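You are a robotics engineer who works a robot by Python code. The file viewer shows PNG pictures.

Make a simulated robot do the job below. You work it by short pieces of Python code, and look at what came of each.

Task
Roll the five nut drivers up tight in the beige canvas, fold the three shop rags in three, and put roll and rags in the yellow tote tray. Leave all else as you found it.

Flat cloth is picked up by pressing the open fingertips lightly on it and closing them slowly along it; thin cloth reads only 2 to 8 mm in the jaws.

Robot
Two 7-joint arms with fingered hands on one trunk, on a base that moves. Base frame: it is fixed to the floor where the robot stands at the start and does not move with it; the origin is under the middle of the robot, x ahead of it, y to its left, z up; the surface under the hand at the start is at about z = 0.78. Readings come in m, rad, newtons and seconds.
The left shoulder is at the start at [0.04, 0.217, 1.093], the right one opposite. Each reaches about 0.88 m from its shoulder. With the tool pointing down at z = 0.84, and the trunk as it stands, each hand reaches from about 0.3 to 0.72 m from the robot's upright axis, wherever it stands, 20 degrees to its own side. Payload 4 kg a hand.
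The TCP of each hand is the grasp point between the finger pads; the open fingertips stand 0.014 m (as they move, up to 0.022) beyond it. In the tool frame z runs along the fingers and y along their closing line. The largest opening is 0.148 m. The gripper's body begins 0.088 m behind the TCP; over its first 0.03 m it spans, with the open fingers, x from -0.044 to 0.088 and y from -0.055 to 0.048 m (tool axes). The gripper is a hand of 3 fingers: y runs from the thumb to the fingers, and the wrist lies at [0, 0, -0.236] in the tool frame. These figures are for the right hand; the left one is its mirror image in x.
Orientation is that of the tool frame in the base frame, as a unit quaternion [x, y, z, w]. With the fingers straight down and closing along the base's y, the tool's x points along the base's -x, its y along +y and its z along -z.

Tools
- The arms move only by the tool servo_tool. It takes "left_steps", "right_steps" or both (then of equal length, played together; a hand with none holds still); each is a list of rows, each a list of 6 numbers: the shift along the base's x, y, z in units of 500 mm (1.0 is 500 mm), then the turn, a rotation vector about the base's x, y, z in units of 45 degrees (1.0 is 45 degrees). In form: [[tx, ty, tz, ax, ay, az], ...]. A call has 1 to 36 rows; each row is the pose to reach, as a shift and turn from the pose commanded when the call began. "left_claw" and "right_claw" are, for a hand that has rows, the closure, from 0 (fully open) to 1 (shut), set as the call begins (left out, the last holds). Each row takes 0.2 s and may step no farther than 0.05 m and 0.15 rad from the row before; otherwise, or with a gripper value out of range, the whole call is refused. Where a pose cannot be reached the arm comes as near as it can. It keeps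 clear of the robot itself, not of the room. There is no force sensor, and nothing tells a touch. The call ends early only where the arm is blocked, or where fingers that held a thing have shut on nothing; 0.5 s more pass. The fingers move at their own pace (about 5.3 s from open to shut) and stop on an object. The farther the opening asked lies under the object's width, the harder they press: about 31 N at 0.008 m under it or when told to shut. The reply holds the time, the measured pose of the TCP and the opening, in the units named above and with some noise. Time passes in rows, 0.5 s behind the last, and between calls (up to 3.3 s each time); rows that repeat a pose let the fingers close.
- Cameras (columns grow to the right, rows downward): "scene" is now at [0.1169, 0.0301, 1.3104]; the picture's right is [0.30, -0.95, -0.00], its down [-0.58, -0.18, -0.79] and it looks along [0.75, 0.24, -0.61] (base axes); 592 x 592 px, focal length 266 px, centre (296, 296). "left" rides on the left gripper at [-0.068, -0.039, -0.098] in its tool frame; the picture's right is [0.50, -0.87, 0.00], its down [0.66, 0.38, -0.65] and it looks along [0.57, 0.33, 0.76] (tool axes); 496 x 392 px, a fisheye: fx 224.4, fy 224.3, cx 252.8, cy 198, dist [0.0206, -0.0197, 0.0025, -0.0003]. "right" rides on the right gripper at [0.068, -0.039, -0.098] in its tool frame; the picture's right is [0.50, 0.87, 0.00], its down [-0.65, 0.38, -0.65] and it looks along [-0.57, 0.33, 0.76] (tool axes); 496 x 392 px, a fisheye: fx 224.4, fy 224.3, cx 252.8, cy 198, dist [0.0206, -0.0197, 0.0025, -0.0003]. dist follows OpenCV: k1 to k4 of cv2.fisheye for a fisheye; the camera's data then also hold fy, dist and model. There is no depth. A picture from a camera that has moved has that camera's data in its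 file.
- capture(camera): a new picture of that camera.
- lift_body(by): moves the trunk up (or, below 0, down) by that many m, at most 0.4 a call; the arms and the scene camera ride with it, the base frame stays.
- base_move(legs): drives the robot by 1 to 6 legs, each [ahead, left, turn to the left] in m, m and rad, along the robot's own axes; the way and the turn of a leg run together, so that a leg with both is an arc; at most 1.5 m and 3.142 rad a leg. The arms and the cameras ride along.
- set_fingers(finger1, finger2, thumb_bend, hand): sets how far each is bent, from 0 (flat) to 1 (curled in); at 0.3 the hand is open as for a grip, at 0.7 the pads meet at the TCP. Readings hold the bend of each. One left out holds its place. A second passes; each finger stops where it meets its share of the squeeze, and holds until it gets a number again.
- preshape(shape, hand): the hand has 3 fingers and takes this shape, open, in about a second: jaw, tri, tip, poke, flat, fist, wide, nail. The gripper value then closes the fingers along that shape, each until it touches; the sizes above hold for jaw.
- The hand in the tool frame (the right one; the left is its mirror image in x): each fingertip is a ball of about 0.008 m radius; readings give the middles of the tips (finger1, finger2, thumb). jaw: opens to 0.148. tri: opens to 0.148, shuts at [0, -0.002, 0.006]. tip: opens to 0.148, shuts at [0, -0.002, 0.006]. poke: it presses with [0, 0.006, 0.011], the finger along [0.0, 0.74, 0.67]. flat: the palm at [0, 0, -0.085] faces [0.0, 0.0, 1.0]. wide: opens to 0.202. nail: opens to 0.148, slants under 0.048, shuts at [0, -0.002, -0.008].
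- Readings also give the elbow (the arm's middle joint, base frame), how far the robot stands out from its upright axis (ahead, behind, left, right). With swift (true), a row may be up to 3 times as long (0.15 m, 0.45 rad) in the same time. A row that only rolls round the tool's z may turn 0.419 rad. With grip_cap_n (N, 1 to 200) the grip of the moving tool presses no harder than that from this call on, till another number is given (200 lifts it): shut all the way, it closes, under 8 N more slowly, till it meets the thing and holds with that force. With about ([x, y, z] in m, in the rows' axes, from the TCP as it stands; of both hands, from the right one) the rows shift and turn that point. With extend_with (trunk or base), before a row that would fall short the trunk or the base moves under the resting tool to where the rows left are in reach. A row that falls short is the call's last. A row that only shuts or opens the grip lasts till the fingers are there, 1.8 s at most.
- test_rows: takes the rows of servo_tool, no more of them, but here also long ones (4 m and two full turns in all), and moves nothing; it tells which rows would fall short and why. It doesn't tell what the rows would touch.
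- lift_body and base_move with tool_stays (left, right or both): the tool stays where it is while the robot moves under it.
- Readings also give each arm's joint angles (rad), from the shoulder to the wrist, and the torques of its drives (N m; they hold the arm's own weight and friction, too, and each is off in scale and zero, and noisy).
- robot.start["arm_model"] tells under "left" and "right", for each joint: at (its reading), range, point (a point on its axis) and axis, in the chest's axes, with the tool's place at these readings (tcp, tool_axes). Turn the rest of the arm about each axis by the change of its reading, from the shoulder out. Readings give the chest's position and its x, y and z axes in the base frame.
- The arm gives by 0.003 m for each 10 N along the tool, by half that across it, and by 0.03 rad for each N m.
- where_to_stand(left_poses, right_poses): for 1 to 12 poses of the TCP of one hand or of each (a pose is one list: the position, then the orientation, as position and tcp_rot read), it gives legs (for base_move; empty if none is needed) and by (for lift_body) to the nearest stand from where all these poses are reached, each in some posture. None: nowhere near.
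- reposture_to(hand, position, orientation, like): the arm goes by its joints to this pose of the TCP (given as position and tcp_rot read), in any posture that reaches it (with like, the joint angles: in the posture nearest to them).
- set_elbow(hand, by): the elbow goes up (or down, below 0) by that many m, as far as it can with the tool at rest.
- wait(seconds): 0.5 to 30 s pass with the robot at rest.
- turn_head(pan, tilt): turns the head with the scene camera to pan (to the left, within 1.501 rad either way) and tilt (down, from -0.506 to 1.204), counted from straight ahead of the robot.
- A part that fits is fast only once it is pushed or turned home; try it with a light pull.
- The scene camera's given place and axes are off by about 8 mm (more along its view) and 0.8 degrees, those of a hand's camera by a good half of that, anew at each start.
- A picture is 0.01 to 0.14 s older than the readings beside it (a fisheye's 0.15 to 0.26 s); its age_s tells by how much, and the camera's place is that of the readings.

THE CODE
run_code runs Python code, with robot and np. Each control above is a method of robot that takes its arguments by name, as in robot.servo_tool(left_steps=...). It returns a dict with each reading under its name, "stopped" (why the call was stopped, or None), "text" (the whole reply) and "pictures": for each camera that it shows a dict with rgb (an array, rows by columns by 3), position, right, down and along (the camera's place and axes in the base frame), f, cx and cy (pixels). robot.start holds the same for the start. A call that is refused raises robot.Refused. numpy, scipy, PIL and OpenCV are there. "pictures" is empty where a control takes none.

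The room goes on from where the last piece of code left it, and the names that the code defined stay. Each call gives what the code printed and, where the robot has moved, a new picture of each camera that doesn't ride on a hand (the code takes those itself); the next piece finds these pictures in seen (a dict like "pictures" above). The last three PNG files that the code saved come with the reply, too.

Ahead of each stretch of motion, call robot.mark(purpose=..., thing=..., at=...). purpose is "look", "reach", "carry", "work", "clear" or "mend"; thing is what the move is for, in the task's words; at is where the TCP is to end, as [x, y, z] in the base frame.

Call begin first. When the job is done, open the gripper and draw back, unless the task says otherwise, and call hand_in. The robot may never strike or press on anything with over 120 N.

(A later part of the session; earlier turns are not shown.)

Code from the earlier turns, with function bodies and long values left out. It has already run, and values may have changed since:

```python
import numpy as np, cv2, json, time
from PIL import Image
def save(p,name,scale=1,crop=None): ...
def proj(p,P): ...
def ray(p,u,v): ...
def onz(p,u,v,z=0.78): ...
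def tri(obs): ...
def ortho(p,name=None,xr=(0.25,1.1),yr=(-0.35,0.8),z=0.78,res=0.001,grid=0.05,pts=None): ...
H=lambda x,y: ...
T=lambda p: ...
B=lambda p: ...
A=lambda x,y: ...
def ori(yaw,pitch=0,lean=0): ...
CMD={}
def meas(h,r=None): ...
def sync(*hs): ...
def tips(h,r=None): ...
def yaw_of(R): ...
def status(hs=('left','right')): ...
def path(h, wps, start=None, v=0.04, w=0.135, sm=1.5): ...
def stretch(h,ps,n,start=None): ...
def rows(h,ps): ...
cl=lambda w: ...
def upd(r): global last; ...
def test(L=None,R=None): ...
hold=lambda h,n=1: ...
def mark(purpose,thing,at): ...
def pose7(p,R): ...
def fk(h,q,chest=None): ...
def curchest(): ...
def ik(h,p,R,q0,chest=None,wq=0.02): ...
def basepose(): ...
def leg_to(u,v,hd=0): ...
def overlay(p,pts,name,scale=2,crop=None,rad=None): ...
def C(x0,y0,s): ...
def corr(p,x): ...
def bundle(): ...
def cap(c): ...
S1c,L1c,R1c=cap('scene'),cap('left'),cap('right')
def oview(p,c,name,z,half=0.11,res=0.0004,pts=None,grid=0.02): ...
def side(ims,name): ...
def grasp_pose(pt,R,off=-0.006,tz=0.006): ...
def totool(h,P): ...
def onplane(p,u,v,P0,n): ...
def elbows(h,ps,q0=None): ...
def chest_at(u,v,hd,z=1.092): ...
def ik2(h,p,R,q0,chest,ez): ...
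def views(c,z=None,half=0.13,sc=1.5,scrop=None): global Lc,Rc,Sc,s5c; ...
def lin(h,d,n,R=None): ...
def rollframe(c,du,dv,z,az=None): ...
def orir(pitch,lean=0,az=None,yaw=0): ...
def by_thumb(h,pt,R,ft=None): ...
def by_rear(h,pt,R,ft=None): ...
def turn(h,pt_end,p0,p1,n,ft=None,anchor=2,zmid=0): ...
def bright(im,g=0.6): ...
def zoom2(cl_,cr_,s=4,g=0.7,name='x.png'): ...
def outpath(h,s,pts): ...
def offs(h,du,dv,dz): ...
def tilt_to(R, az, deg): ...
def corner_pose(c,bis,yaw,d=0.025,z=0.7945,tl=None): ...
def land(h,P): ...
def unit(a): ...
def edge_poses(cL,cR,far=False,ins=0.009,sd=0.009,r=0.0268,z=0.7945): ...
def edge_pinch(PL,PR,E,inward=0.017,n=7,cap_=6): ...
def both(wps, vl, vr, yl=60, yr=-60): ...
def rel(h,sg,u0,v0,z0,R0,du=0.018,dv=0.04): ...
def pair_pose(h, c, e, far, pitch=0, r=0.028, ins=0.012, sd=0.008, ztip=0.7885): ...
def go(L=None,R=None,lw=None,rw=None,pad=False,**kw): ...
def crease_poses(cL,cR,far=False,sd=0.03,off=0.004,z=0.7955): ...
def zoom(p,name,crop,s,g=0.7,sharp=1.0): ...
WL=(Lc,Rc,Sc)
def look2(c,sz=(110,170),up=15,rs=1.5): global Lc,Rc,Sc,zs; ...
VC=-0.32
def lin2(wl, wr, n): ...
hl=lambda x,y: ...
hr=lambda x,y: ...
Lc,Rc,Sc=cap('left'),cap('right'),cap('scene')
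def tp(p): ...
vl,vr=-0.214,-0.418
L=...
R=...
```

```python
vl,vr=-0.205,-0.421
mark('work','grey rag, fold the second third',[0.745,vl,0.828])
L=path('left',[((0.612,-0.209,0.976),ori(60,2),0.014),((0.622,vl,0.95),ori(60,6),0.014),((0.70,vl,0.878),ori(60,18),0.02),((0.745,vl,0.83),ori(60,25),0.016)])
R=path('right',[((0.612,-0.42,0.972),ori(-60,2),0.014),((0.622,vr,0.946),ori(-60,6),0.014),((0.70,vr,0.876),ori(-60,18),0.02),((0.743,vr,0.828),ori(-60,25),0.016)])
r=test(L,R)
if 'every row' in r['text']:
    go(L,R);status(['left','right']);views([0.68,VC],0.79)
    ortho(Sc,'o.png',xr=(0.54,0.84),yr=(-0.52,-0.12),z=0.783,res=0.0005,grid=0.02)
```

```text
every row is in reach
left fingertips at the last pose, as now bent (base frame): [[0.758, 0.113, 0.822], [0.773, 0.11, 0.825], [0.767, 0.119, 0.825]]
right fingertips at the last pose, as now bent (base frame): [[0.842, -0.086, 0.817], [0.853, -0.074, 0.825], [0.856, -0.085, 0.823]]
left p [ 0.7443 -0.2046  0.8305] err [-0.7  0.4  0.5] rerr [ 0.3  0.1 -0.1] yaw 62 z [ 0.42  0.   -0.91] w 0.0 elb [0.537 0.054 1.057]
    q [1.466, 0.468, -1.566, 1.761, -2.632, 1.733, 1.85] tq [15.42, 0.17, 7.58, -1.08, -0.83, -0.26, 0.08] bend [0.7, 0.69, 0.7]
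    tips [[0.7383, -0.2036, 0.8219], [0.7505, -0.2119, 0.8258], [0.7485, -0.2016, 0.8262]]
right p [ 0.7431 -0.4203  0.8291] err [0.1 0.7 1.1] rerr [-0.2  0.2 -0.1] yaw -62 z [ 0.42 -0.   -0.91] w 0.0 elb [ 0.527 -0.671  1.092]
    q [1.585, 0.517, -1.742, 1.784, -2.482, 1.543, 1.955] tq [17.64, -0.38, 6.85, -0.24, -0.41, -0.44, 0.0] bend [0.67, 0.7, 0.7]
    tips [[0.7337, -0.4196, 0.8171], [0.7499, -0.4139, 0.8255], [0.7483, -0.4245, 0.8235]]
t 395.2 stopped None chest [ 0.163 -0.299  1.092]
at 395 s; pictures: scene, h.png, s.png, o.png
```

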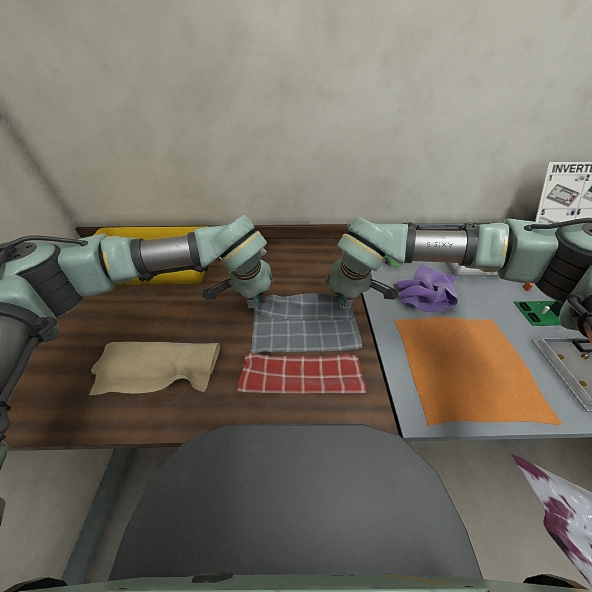

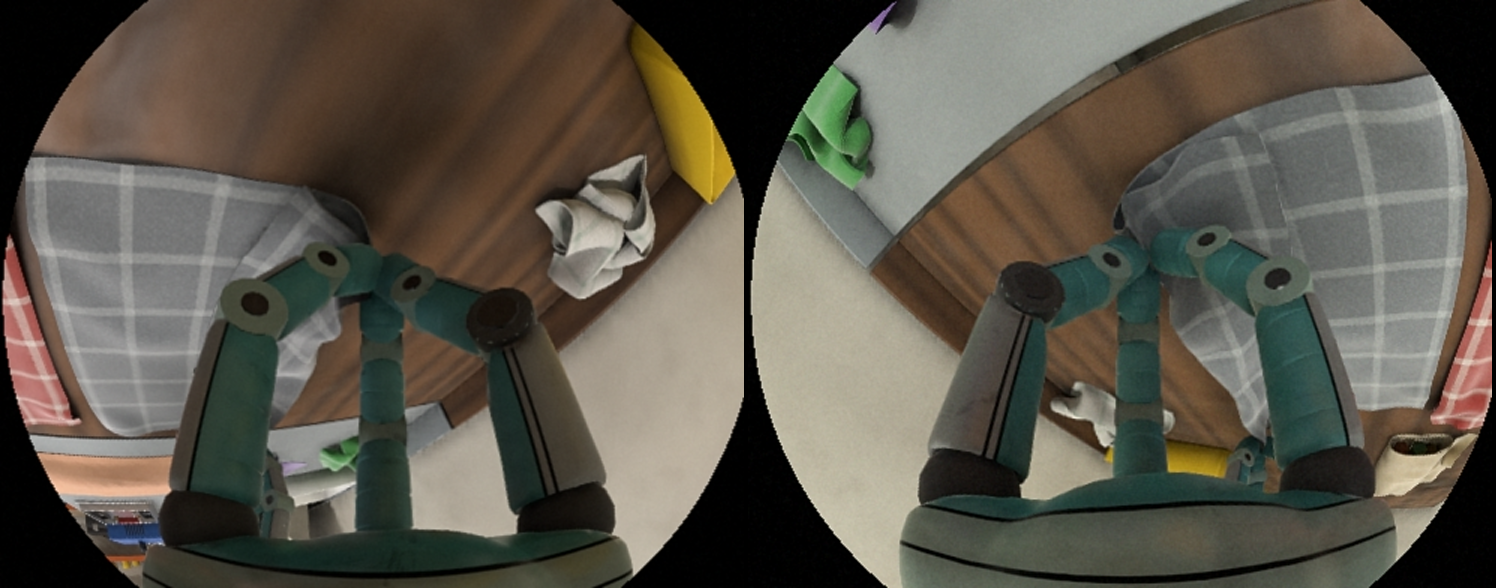

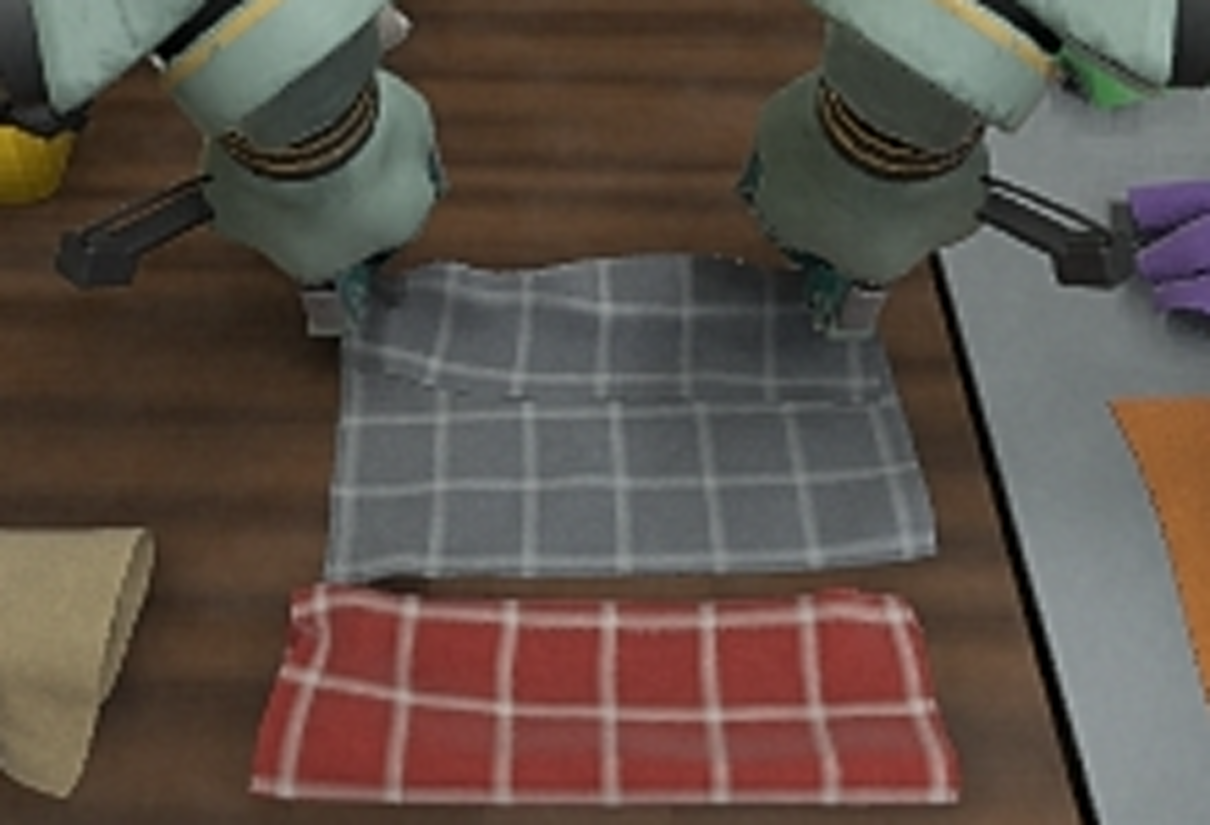

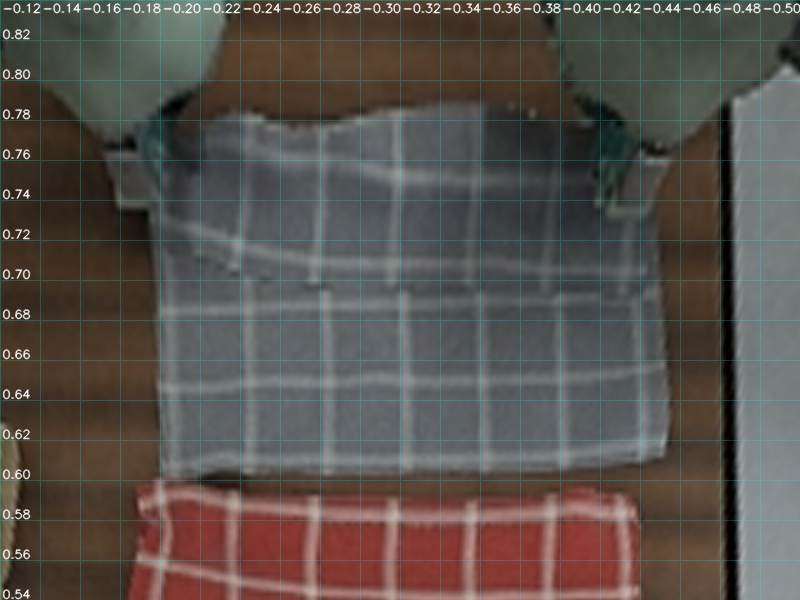

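```python
L=path('left',[((0.72,vl,0.851),ori(60,25),0.012),((0.683,vl,0.861),ori(60,24),0.012),((0.641,vl,0.848),ori(60,22),0.012),((0.609,vl,0.815),ori(60,20),0.011)])
R=path('right',[((0.72,vr,0.848),ori(-60,25),0.012),((0.686,vr,0.857),ori(-60,24),0.012),((0.647,vr,0.845),ori(-60,22),0.012),((0.617,vr,0.815),ori(-60,20),0.011)])
r=test(L,R)
if 'every row' in r['text']:
    go(L,R);status(['left','right']);views([0.66,VC],0.79)
    ortho(Sc,'o.png',xr=(0.54,0.84),yr=(-0.52,-0.12),z=0.783,res=0.0005,grid=0.02)
```

```text
every row is in reach
left fingertips at the last pose, as now bent (base frame): [[0.633, 0.058, 0.807], [0.648, 0.055, 0.81], [0.642, 0.063, 0.81]]
right fingertips at the last pose, as now bent (base frame): [[0.725, -0.138, 0.805], [0.737, -0.125, 0.811], [0.741, -0.136, 0.81]]
left p [ 0.6087 -0.2046  0.8154] err [-0.3  0.4  0.4] rerr [ 0.3  0.1 -0. ] yaw 61 z [ 0.34  0.01 -0.94] w 0.0 elb [0.527 0.074 1.049]
    q [1.447, 0.527, -1.613, 2.208, -2.704, 1.951, 2.098] tq [13.19, 1.6, 7.17, 0.12, -0.68, -0.04, 0.07] bend [0.7, 0.69, 0.7]
    tips [[0.602, -0.2035, 0.8073], [0.6145, -0.2118, 0.8102], [0.6125, -0.2015, 0.8107]]
right p [ 0.6165 -0.4207  0.8163] err [-0.5  0.3  1.3] rerr [-0.1  0.  -0.2] yaw -62 z [ 0.34 -0.   -0.94] w 0.0 elb [ 0.516 -0.695  1.092]
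    q [1.593, 0.586, -1.791, 2.206, -2.557, 1.709, 2.21] tq [15.55, 1.01, 5.53, 0.42, -0.17, -0.14, -0.01] bend [0.67, 0.7, 0.7]
    tips [[0.6061, -0.4199, 0.8052], [0.623, -0.4142, 0.8121], [0.6212, -0.4249, 0.8102]]
t 399.1 stopped None chest [ 0.162 -0.299  1.091]
at 399 s; pictures: scene, h.png, s.png, o.png
```

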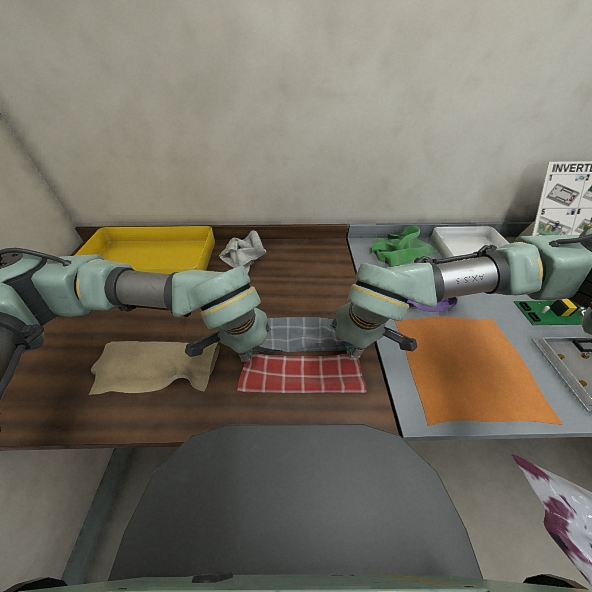

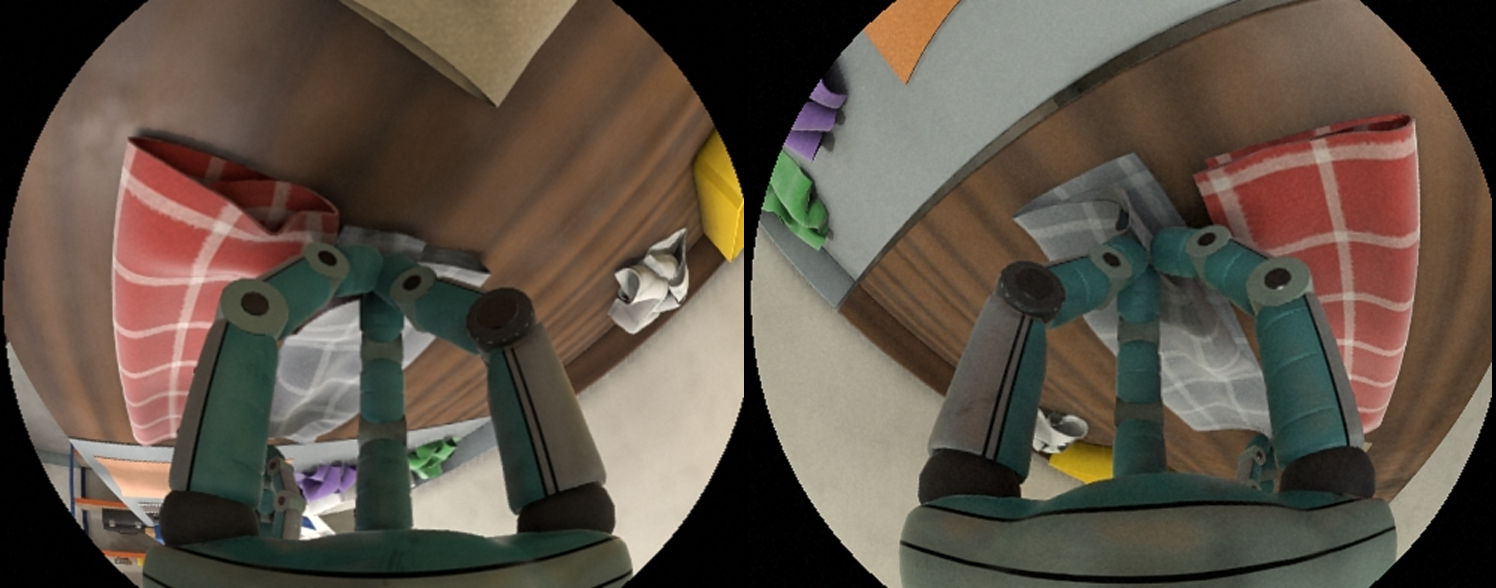

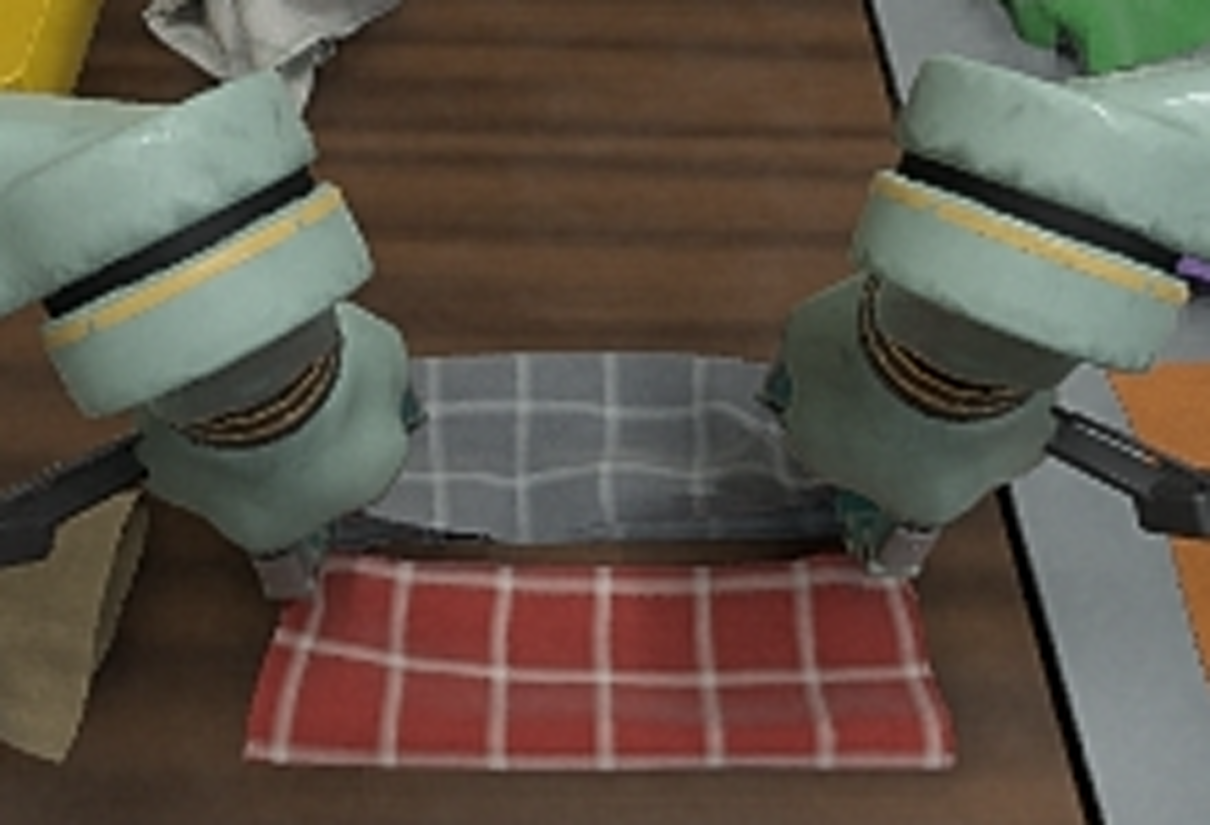

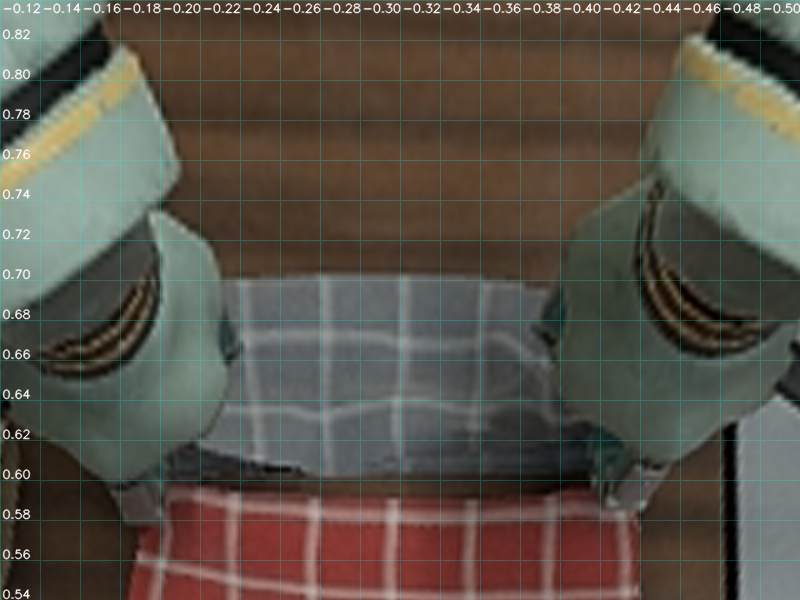

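```python
mark('clear','grey rag',[0.62,vl+0.015,0.86])
L=[(CMD['left'][0]+np.array([0,0.0012*i,0.002*i]),ori(60,20-1.5*i)) for i in range(1,6)]
R=[(CMD['right'][0]+np.array([0,-0.0012*i,0.002*i]),ori(-60,20-1.5*i)) for i in range(1,6)]
L+=path('left',[((0.612,vl+0.02,0.86),ori(60,10),0.015)],start=L[-1],sm=0.5)
R+=path('right',[((0.62,vr-0.02,0.86),ori(-60,10),0.015)],start=R[-1],sm=0.5)
go(L,R,lw=0.036,rw=0.036)
mark('reach','white rag',[0.86,-0.13,0.90])
L=path('left',[((0.845,-0.12,0.905),ori(-10,20),0.04)]);R=path('right',[((0.85,-0.33,0.905),orir(22,0,15,0),0.04)])
r=test(L,R)
if 'every row' in r['text']:
    go(L,R);status(['left','right']);views([0.80,-0.22],0.79)
    ortho(Sc,'o.png',xr=(0.48,0.78),yr=(-0.52,-0.12),z=0.785,res=0.0005,grid=0.02)
```

```text
every row is in reach
left fingertips at the last pose, as now bent (base frame): [[0.805, 0.253, 0.897], [0.817, 0.21, 0.894], [0.847, 0.239, 0.908]]
right fingertips at the last pose, as now bent (base frame): [[0.918, 0.019, 0.895], [0.889, 0.055, 0.895], [0.931, 0.06, 0.91]]
left p [ 0.8454 -0.1189  0.9048] err [ 0.4  1.1 -0.2] rerr [ 0.1 -0.   0.1] yaw -11 z [ 0.34  0.   -0.94] w 0.0366 elb [0.537 0.051 1.133]
    q [1.702, 0.459, -1.695, 1.229, -2.147, 1.545, 0.178] tq [17.84, -0.56, 6.78, -2.45, -0.63, -0.31, -0.07] bend [0.6, 0.6, 0.6]
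    tips [[0.8398, -0.0939, 0.8955], [0.8322, -0.1378, 0.894], [0.8709, -0.1238, 0.9081]]
right p [ 0.8506 -0.3293  0.9053] err [0.6 0.7 0.3] rerr [-0.  -0.  -0.2] yaw 15 z [ 0.36  0.1  -0.93] w 0.0363 elb [ 0.558 -0.546  1.143]
    q [1.73, 0.157, -1.778, 1.058, -1.979, 1.393, 0.271] tq [22.01, 0.69, 6.12, -1.28, -0.25, -0.43, -0.11] bend [0.6, 0.6, 0.6]
    tips [[0.8469, -0.3541, 0.8955], [0.8352, -0.3104, 0.8957], [0.8759, -0.3231, 0.9094]]
t 405.8 stopped None chest [ 0.163 -0.298  1.091]
at 406 s; pictures: scene, h.png, s.png, o.png
```

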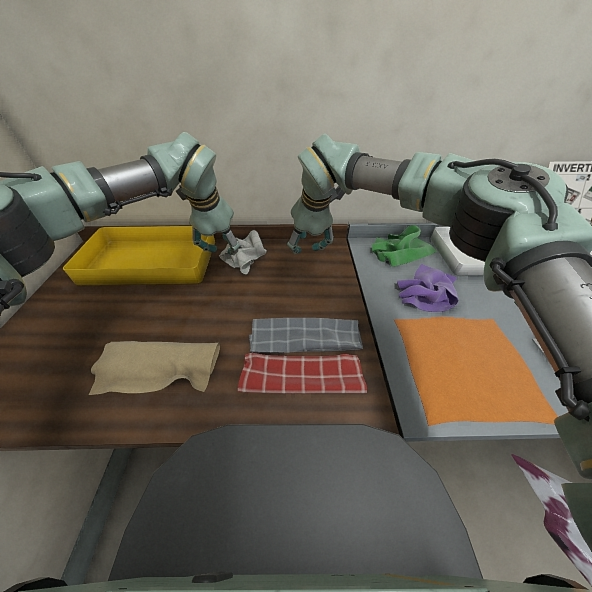

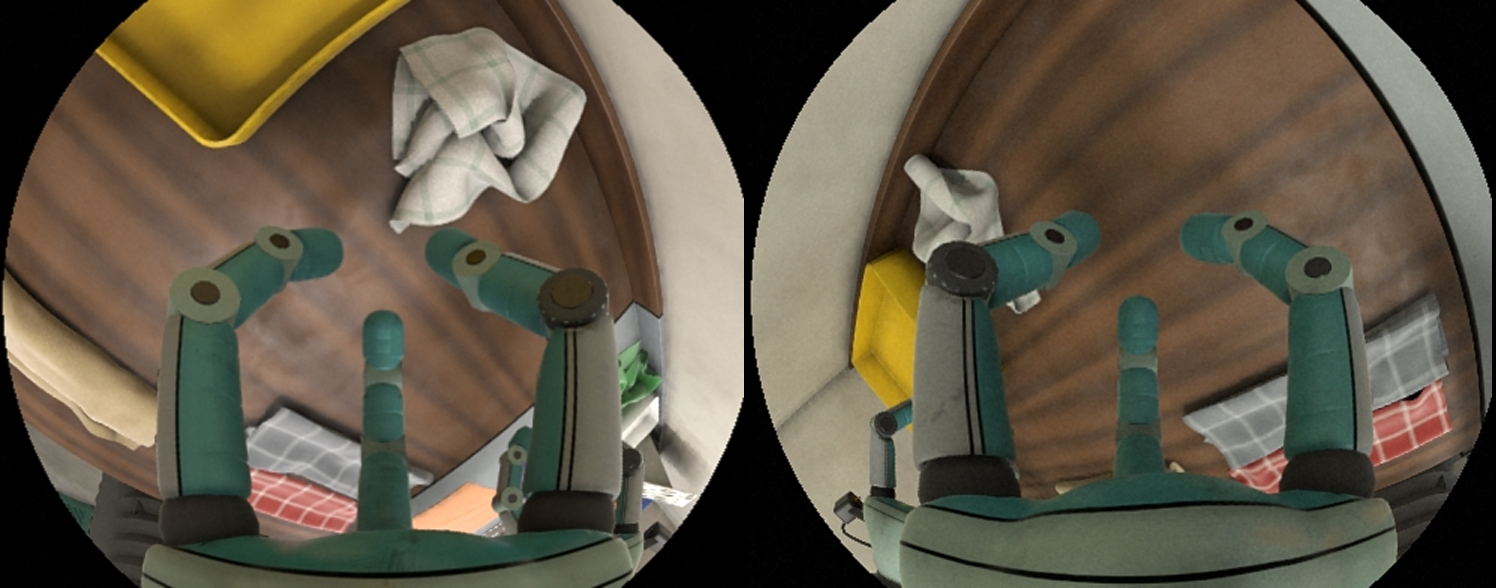

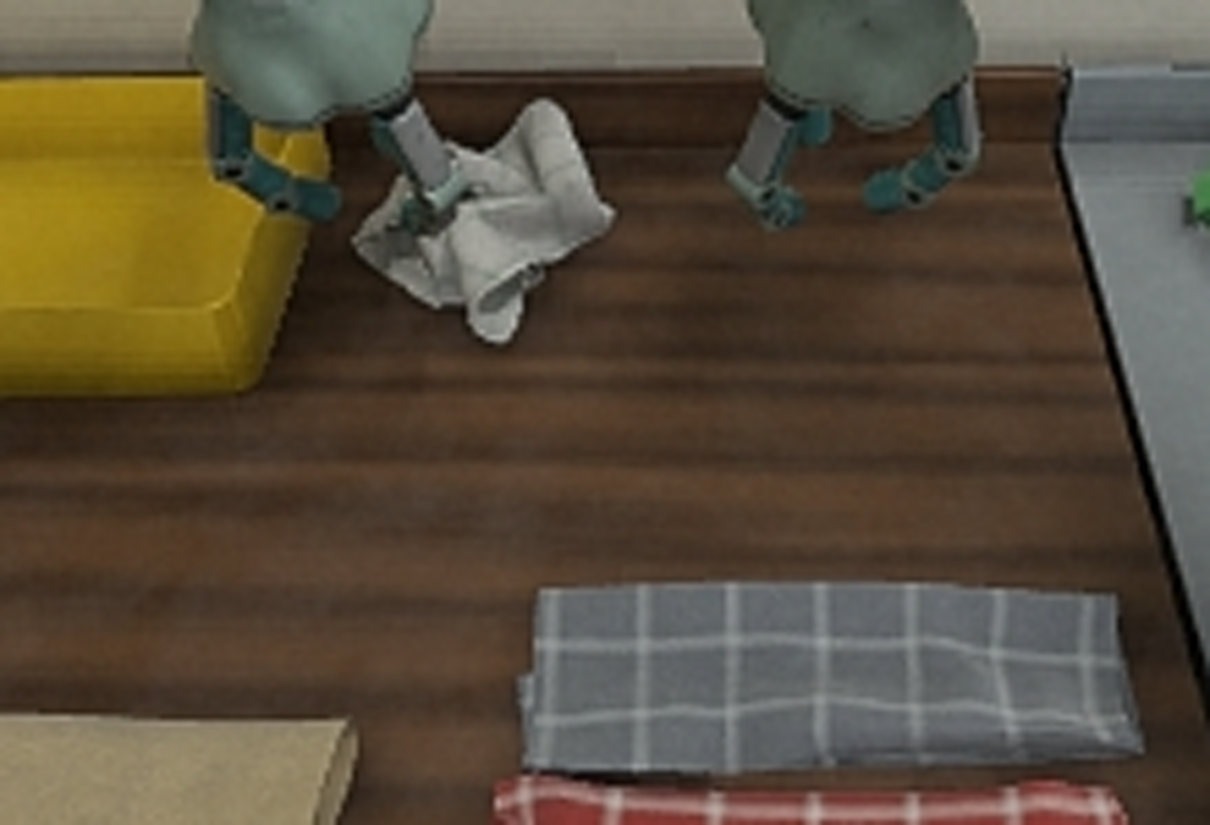

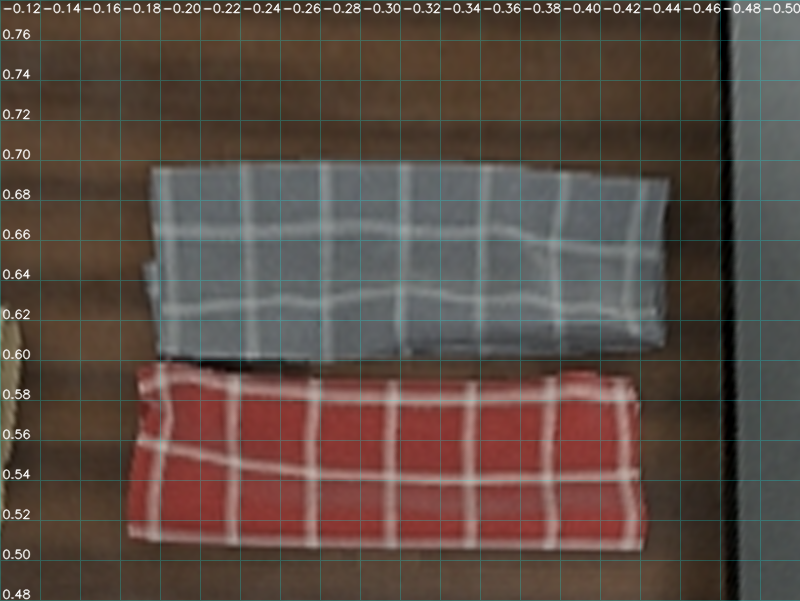

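```python
Lc,Rc,Sc=cap('left'),cap('right'),cap('scene')
W1=(Lc,Rc,Sc)
def zoomavg(cam,n=4):
    ps=[cap(cam) for _ in range(n)];p=dict(ps[0]);p['rgb']=np.mean([q['rgb'].astype(np.float32) for q in ps],0).round().astype(np.uint8);return p
Lc,Rc,Sc=zoomavg('left'),zoomavg('right'),zoomavg('scene')
zl=zoom(Lc,'l.png',(248,10,400,165),7,g=1.2)
zr=zoom(Rc,'r.png',(90,90,210,220),7,g=1.2)
zs=zoom(Sc,'s.png',(212,224,274,280),15,g=1.2)
```

```text
at 406 s; pictures: l.png, r.png, s.png
```

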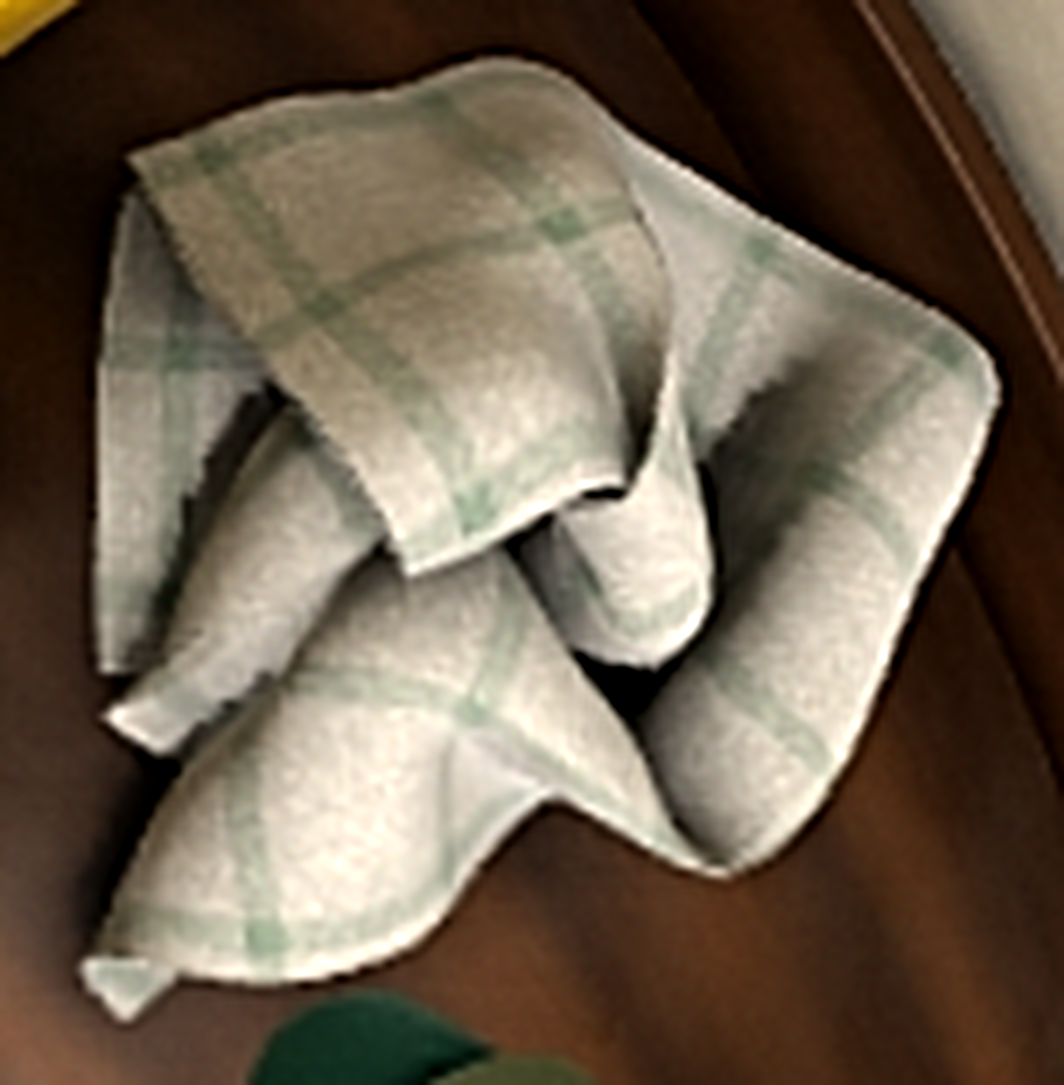

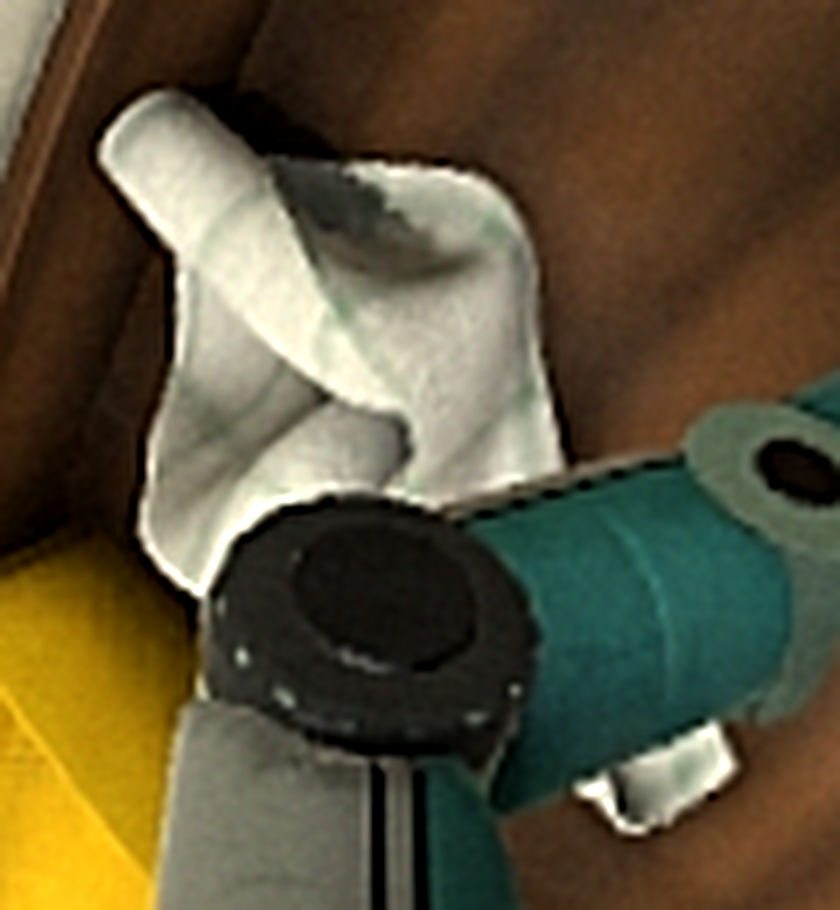

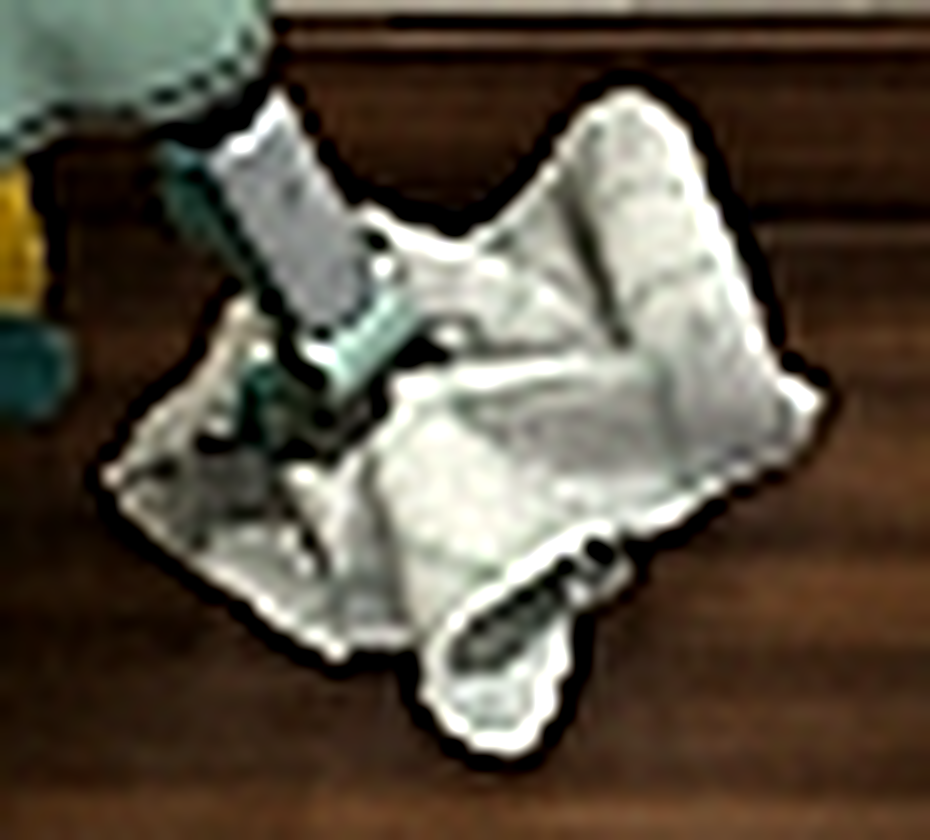

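```python
cands=[]
def chk(n,p):
    if isinstance(p,dict) and 'rgb' in p and 'position' in p:
        try:
            uv=proj(p,[0.94,-0.11,0.82]);h,w=p['rgb'].shape[:2]
            if 0<uv[0]<w and 0<uv[1]<h: cands.append((n,p));print(n,np.round(p['position'],3),uv.round(),p['rgb'].shape)
        except Exception as e: pass
for k,v_ in list(globals().items()):
    chk(k,v_)
    if isinstance(v_,(list,tuple)) and len(v_)<30:
        for i,x in enumerate(v_): chk(f'{k}[{i}]',x)
for z in (0.80,0.82,0.84): print(z,[onz(Lc,*zl(*p),z).round(3)[:2] for p in [(410,575),(130,155),(620,485),(470,510),(320,305),(560,225)]])
```

```text
s0 [0.117 0.03  1.31 ] [410. 276.] (592, 592, 3)
r0 [ 0.453 -0.116  1.032] [145. 281.] (392, 496, 3)
S0 [ 0.119 -0.02   1.31 ] [296. 264.] (592, 592, 3)
S1 [ 0.275 -0.163  1.297] [278. 247.] (592, 592, 3)
R1 [ 0.614 -0.281  1.033] [246. 274.] (392, 496, 3)
S1c [ 0.278 -0.163  1.297] [277. 250.] (592, 592, 3)
R1c [ 0.617 -0.286  1.037] [248. 270.] (392, 496, 3)
Lc [ 0.859 -0.057  1.012] [301.  75.] (392, 496, 3)
Rc [ 0.87  -0.39   1.016] [134. 190.] (392, 496, 3)
Sc [ 0.276 -0.299  1.296] [231. 249.] (592, 592, 3)
G1[1] [ 0.745 -0.482  1.008] [ 53. 223.] (392, 496, 3)
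G1[2] [ 0.275 -0.3    1.297] [231. 249.] (592, 592, 3)
WL[1] [ 0.745 -0.482  1.008] [ 53. 223.] (392, 496, 3)
WL[2] [ 0.275 -0.3    1.298] [231. 249.] (592, 592, 3)
W1[0] [ 0.859 -0.057  1.012] [301.  75.] (392, 496, 3)
W1[1] [ 0.87  -0.39   1.016] [134. 190.] (392, 496, 3)
W1[2] [ 0.276 -0.299  1.296] [231. 249.] (592, 592, 3)
0.8 [array([ 0.942, -0.133]), array([ 0.949, -0.06 ]), array([ 0.981, -0.144]), array([ 0.956, -0.131]), array([ 0.956, -0.093]), array([ 0.998, -0.106])]
0.82 [array([ 0.934, -0.126]), array([ 0.94, -0.06]), array([ 0.969, -0.136]), array([ 0.947, -0.124]), array([ 0.947, -0.09 ]), array([ 0.985, -0.101])]
0.84 [array([ 0.926, -0.119]), array([ 0.932, -0.06 ]), array([ 0.958, -0.128]), array([ 0.938, -0.117]), array([ 0.938, -0.087]), array([ 0.972, -0.097])]
at 406 s; pictures: none, as the robot has not moved
```

```python
def epi(p,name,c,half,s,rays,zz=np.arange(0.79,0.861,0.01)):
    uv=proj(p,c);x0,y0=int(uv[0]-half),int(uv[1]-half);m=zoom(p,name,(max(x0,0),max(y0,0),x0+2*half,y0+2*half),s,g=1.2,sharp=0.7);x0=max(x0,0);y0=max(y0,0)
    im=np.array(Image.open(name))
    for (q,px) in rays:
        for z in zz:
            a=((proj(p,onz(q,*px,z))-[x0,y0]+.5)*s).astype(int);cv2.circle(im,tuple(int(t) for t in a),2,(255,0,0) if abs(z-0.82)>1e-4 else (0,0,255),-1)
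    Image.fromarray(im).save(name);return m
rays=[(Lc,zl(410,575)),(Lc,zl(130,155))]
m1=epi(S1c,'a.png',[0.94,-0.13,0.81],32,14,rays)
m2=epi(R1c,'b.png',[0.94,-0.13,0.81],36,12,rays)
m3=epi(WL[2],'c.png',[0.94,-0.13,0.81],32,14,rays)
```

```text
at 406 s; pictures: a.png, b.png, c.png
```

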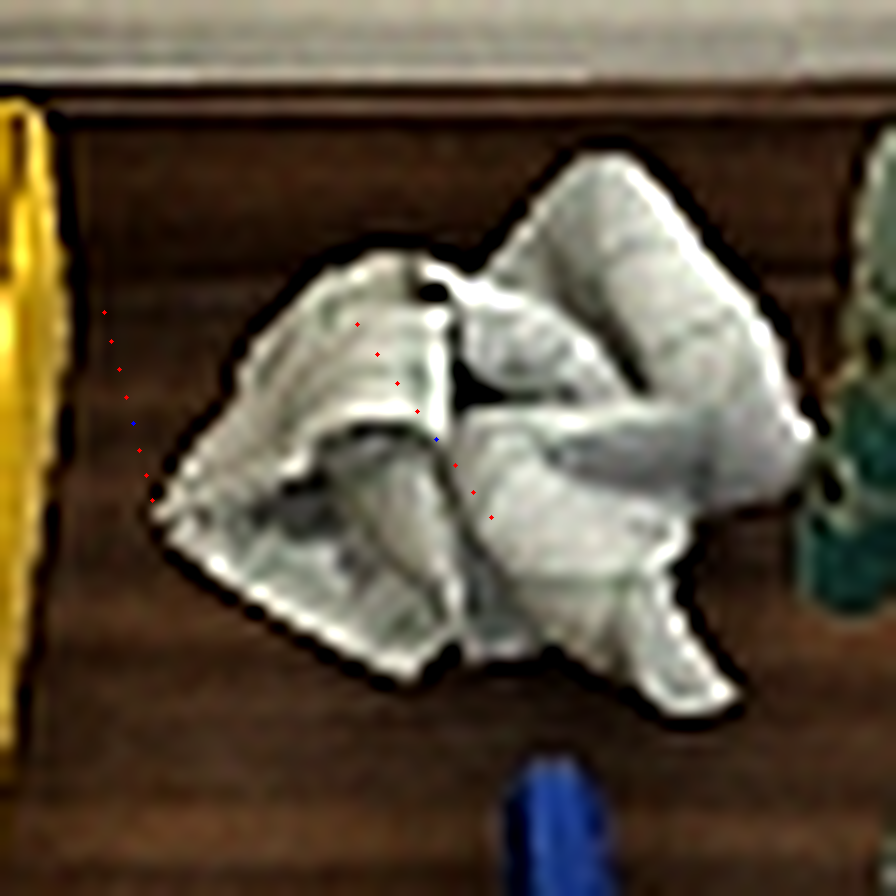

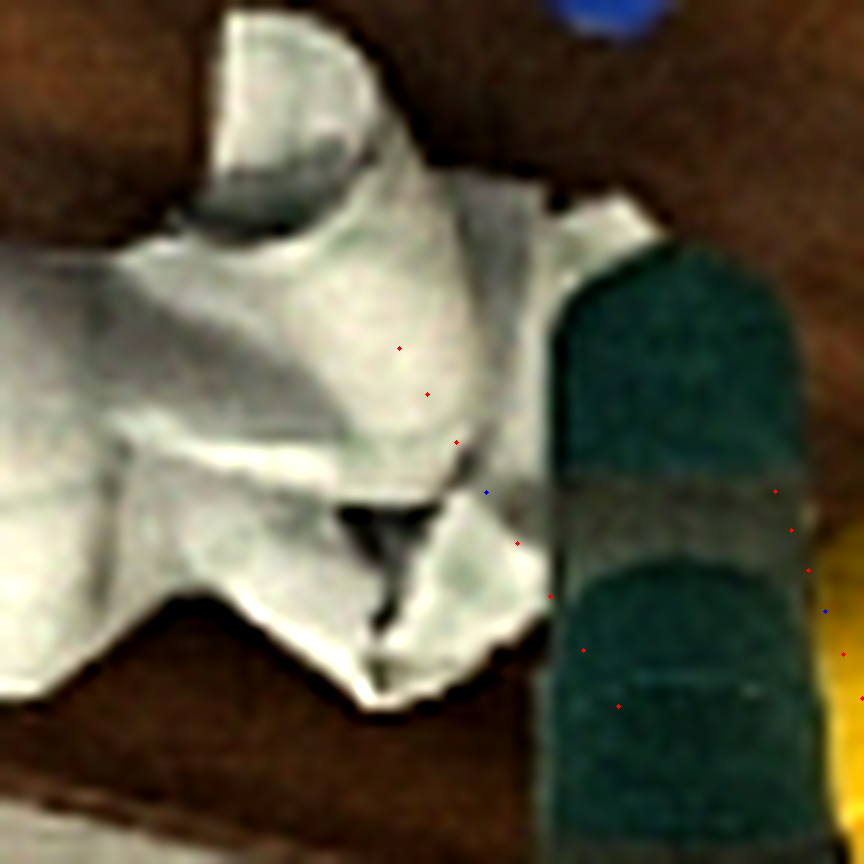

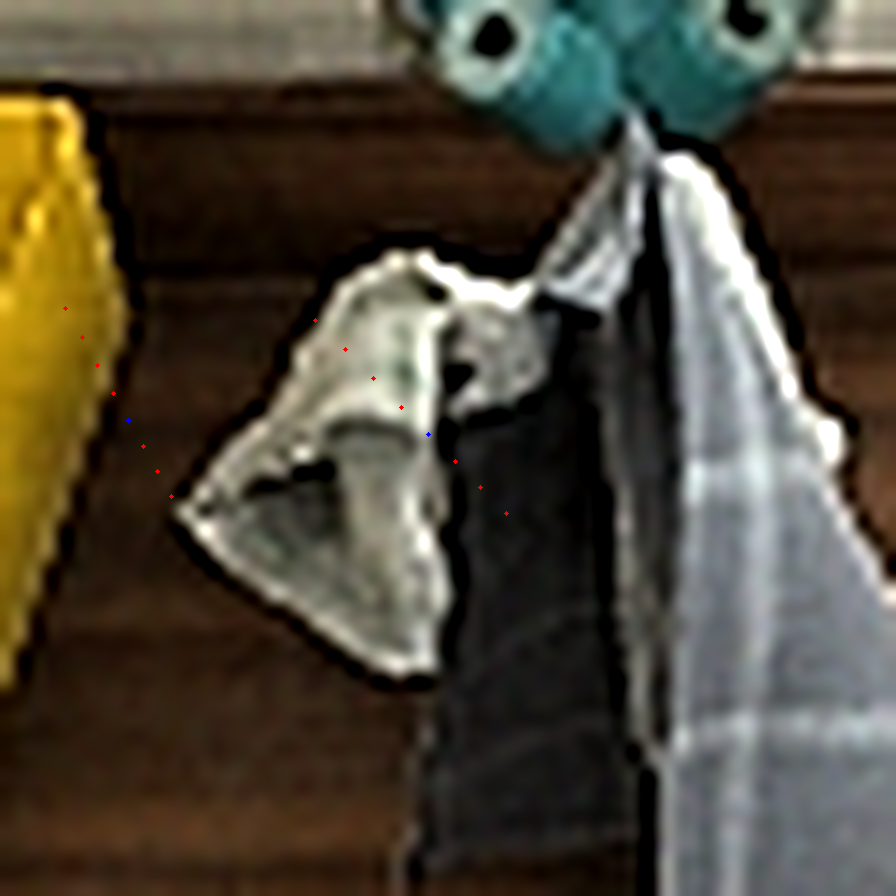

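```python
L_a=Lc;zl_a=zl
RG=orir(48,0,5,-60);Pc=np.array([0.955,-0.108,0.826]);PG=Pc-RG.apply([0,0,0.006])
pre=PG+np.array([-0.058,-0.005,0.03])
mark('reach','white rag corner',PG)
L=path('left',[(pre,RG,0.02)]);print(elbows('left',L+path('left',[(PG,RG)],start=L[-1]))[[-6,-1]].round(2))
r=test(L,None)
if 'every row' in r['text']:
    go(L,None,lw=0.036);status(['left'])
    Lc,Rc,Sc=zoomavg('left'),zoomavg('right'),zoomavg('scene')
    rays=[(L_a,zl_a(*p)) for p in[(410,575),(255,345),(470,510),(320,305),(620,485),(560,225)]]
    zl=epi(Lc,'l.png',[0.94,-0.11,0.815],110,4.5,rays,zz=np.arange(0.80,0.841,0.01))
```

```text
[[ 0.53  0.06  1.1   0.    0.    1.62  0.5  -1.88  1.44 -2.65  1.15  0.07]
 [ 0.55  0.02  1.06  0.    0.    1.51  0.37 -1.84  1.05 -2.53  0.93 -0.09]]
every row is in reach
left fingertips at the last pose, as now bent (base frame): [[0.863, 0.285, 0.866], [0.851, 0.252, 0.837], [0.884, 0.245, 0.866]]
left p [ 0.8929 -0.1132  0.8605] err [0.4 0.2 0.5] rerr [-0.   0.1 -0.3] yaw -64 z [ 0.74  0.06 -0.67] w 0.0366 elb [0.532 0.07  1.1  ]
    q [1.627, 0.51, -1.897, 1.466, -2.681, 1.141, 0.073] tq [18.24, -0.19, 7.33, -2.48, -0.78, -0.12, -0.03] bend [0.6, 0.6, 0.6]
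    tips [[0.9054, -0.0896, 0.8661], [0.8805, -0.114, 0.8383], [0.9071, -0.1344, 0.8659]]
t 408.9 stopped None chest [ 0.163 -0.298  1.091]
at 409 s; pictures: scene, l.png
```

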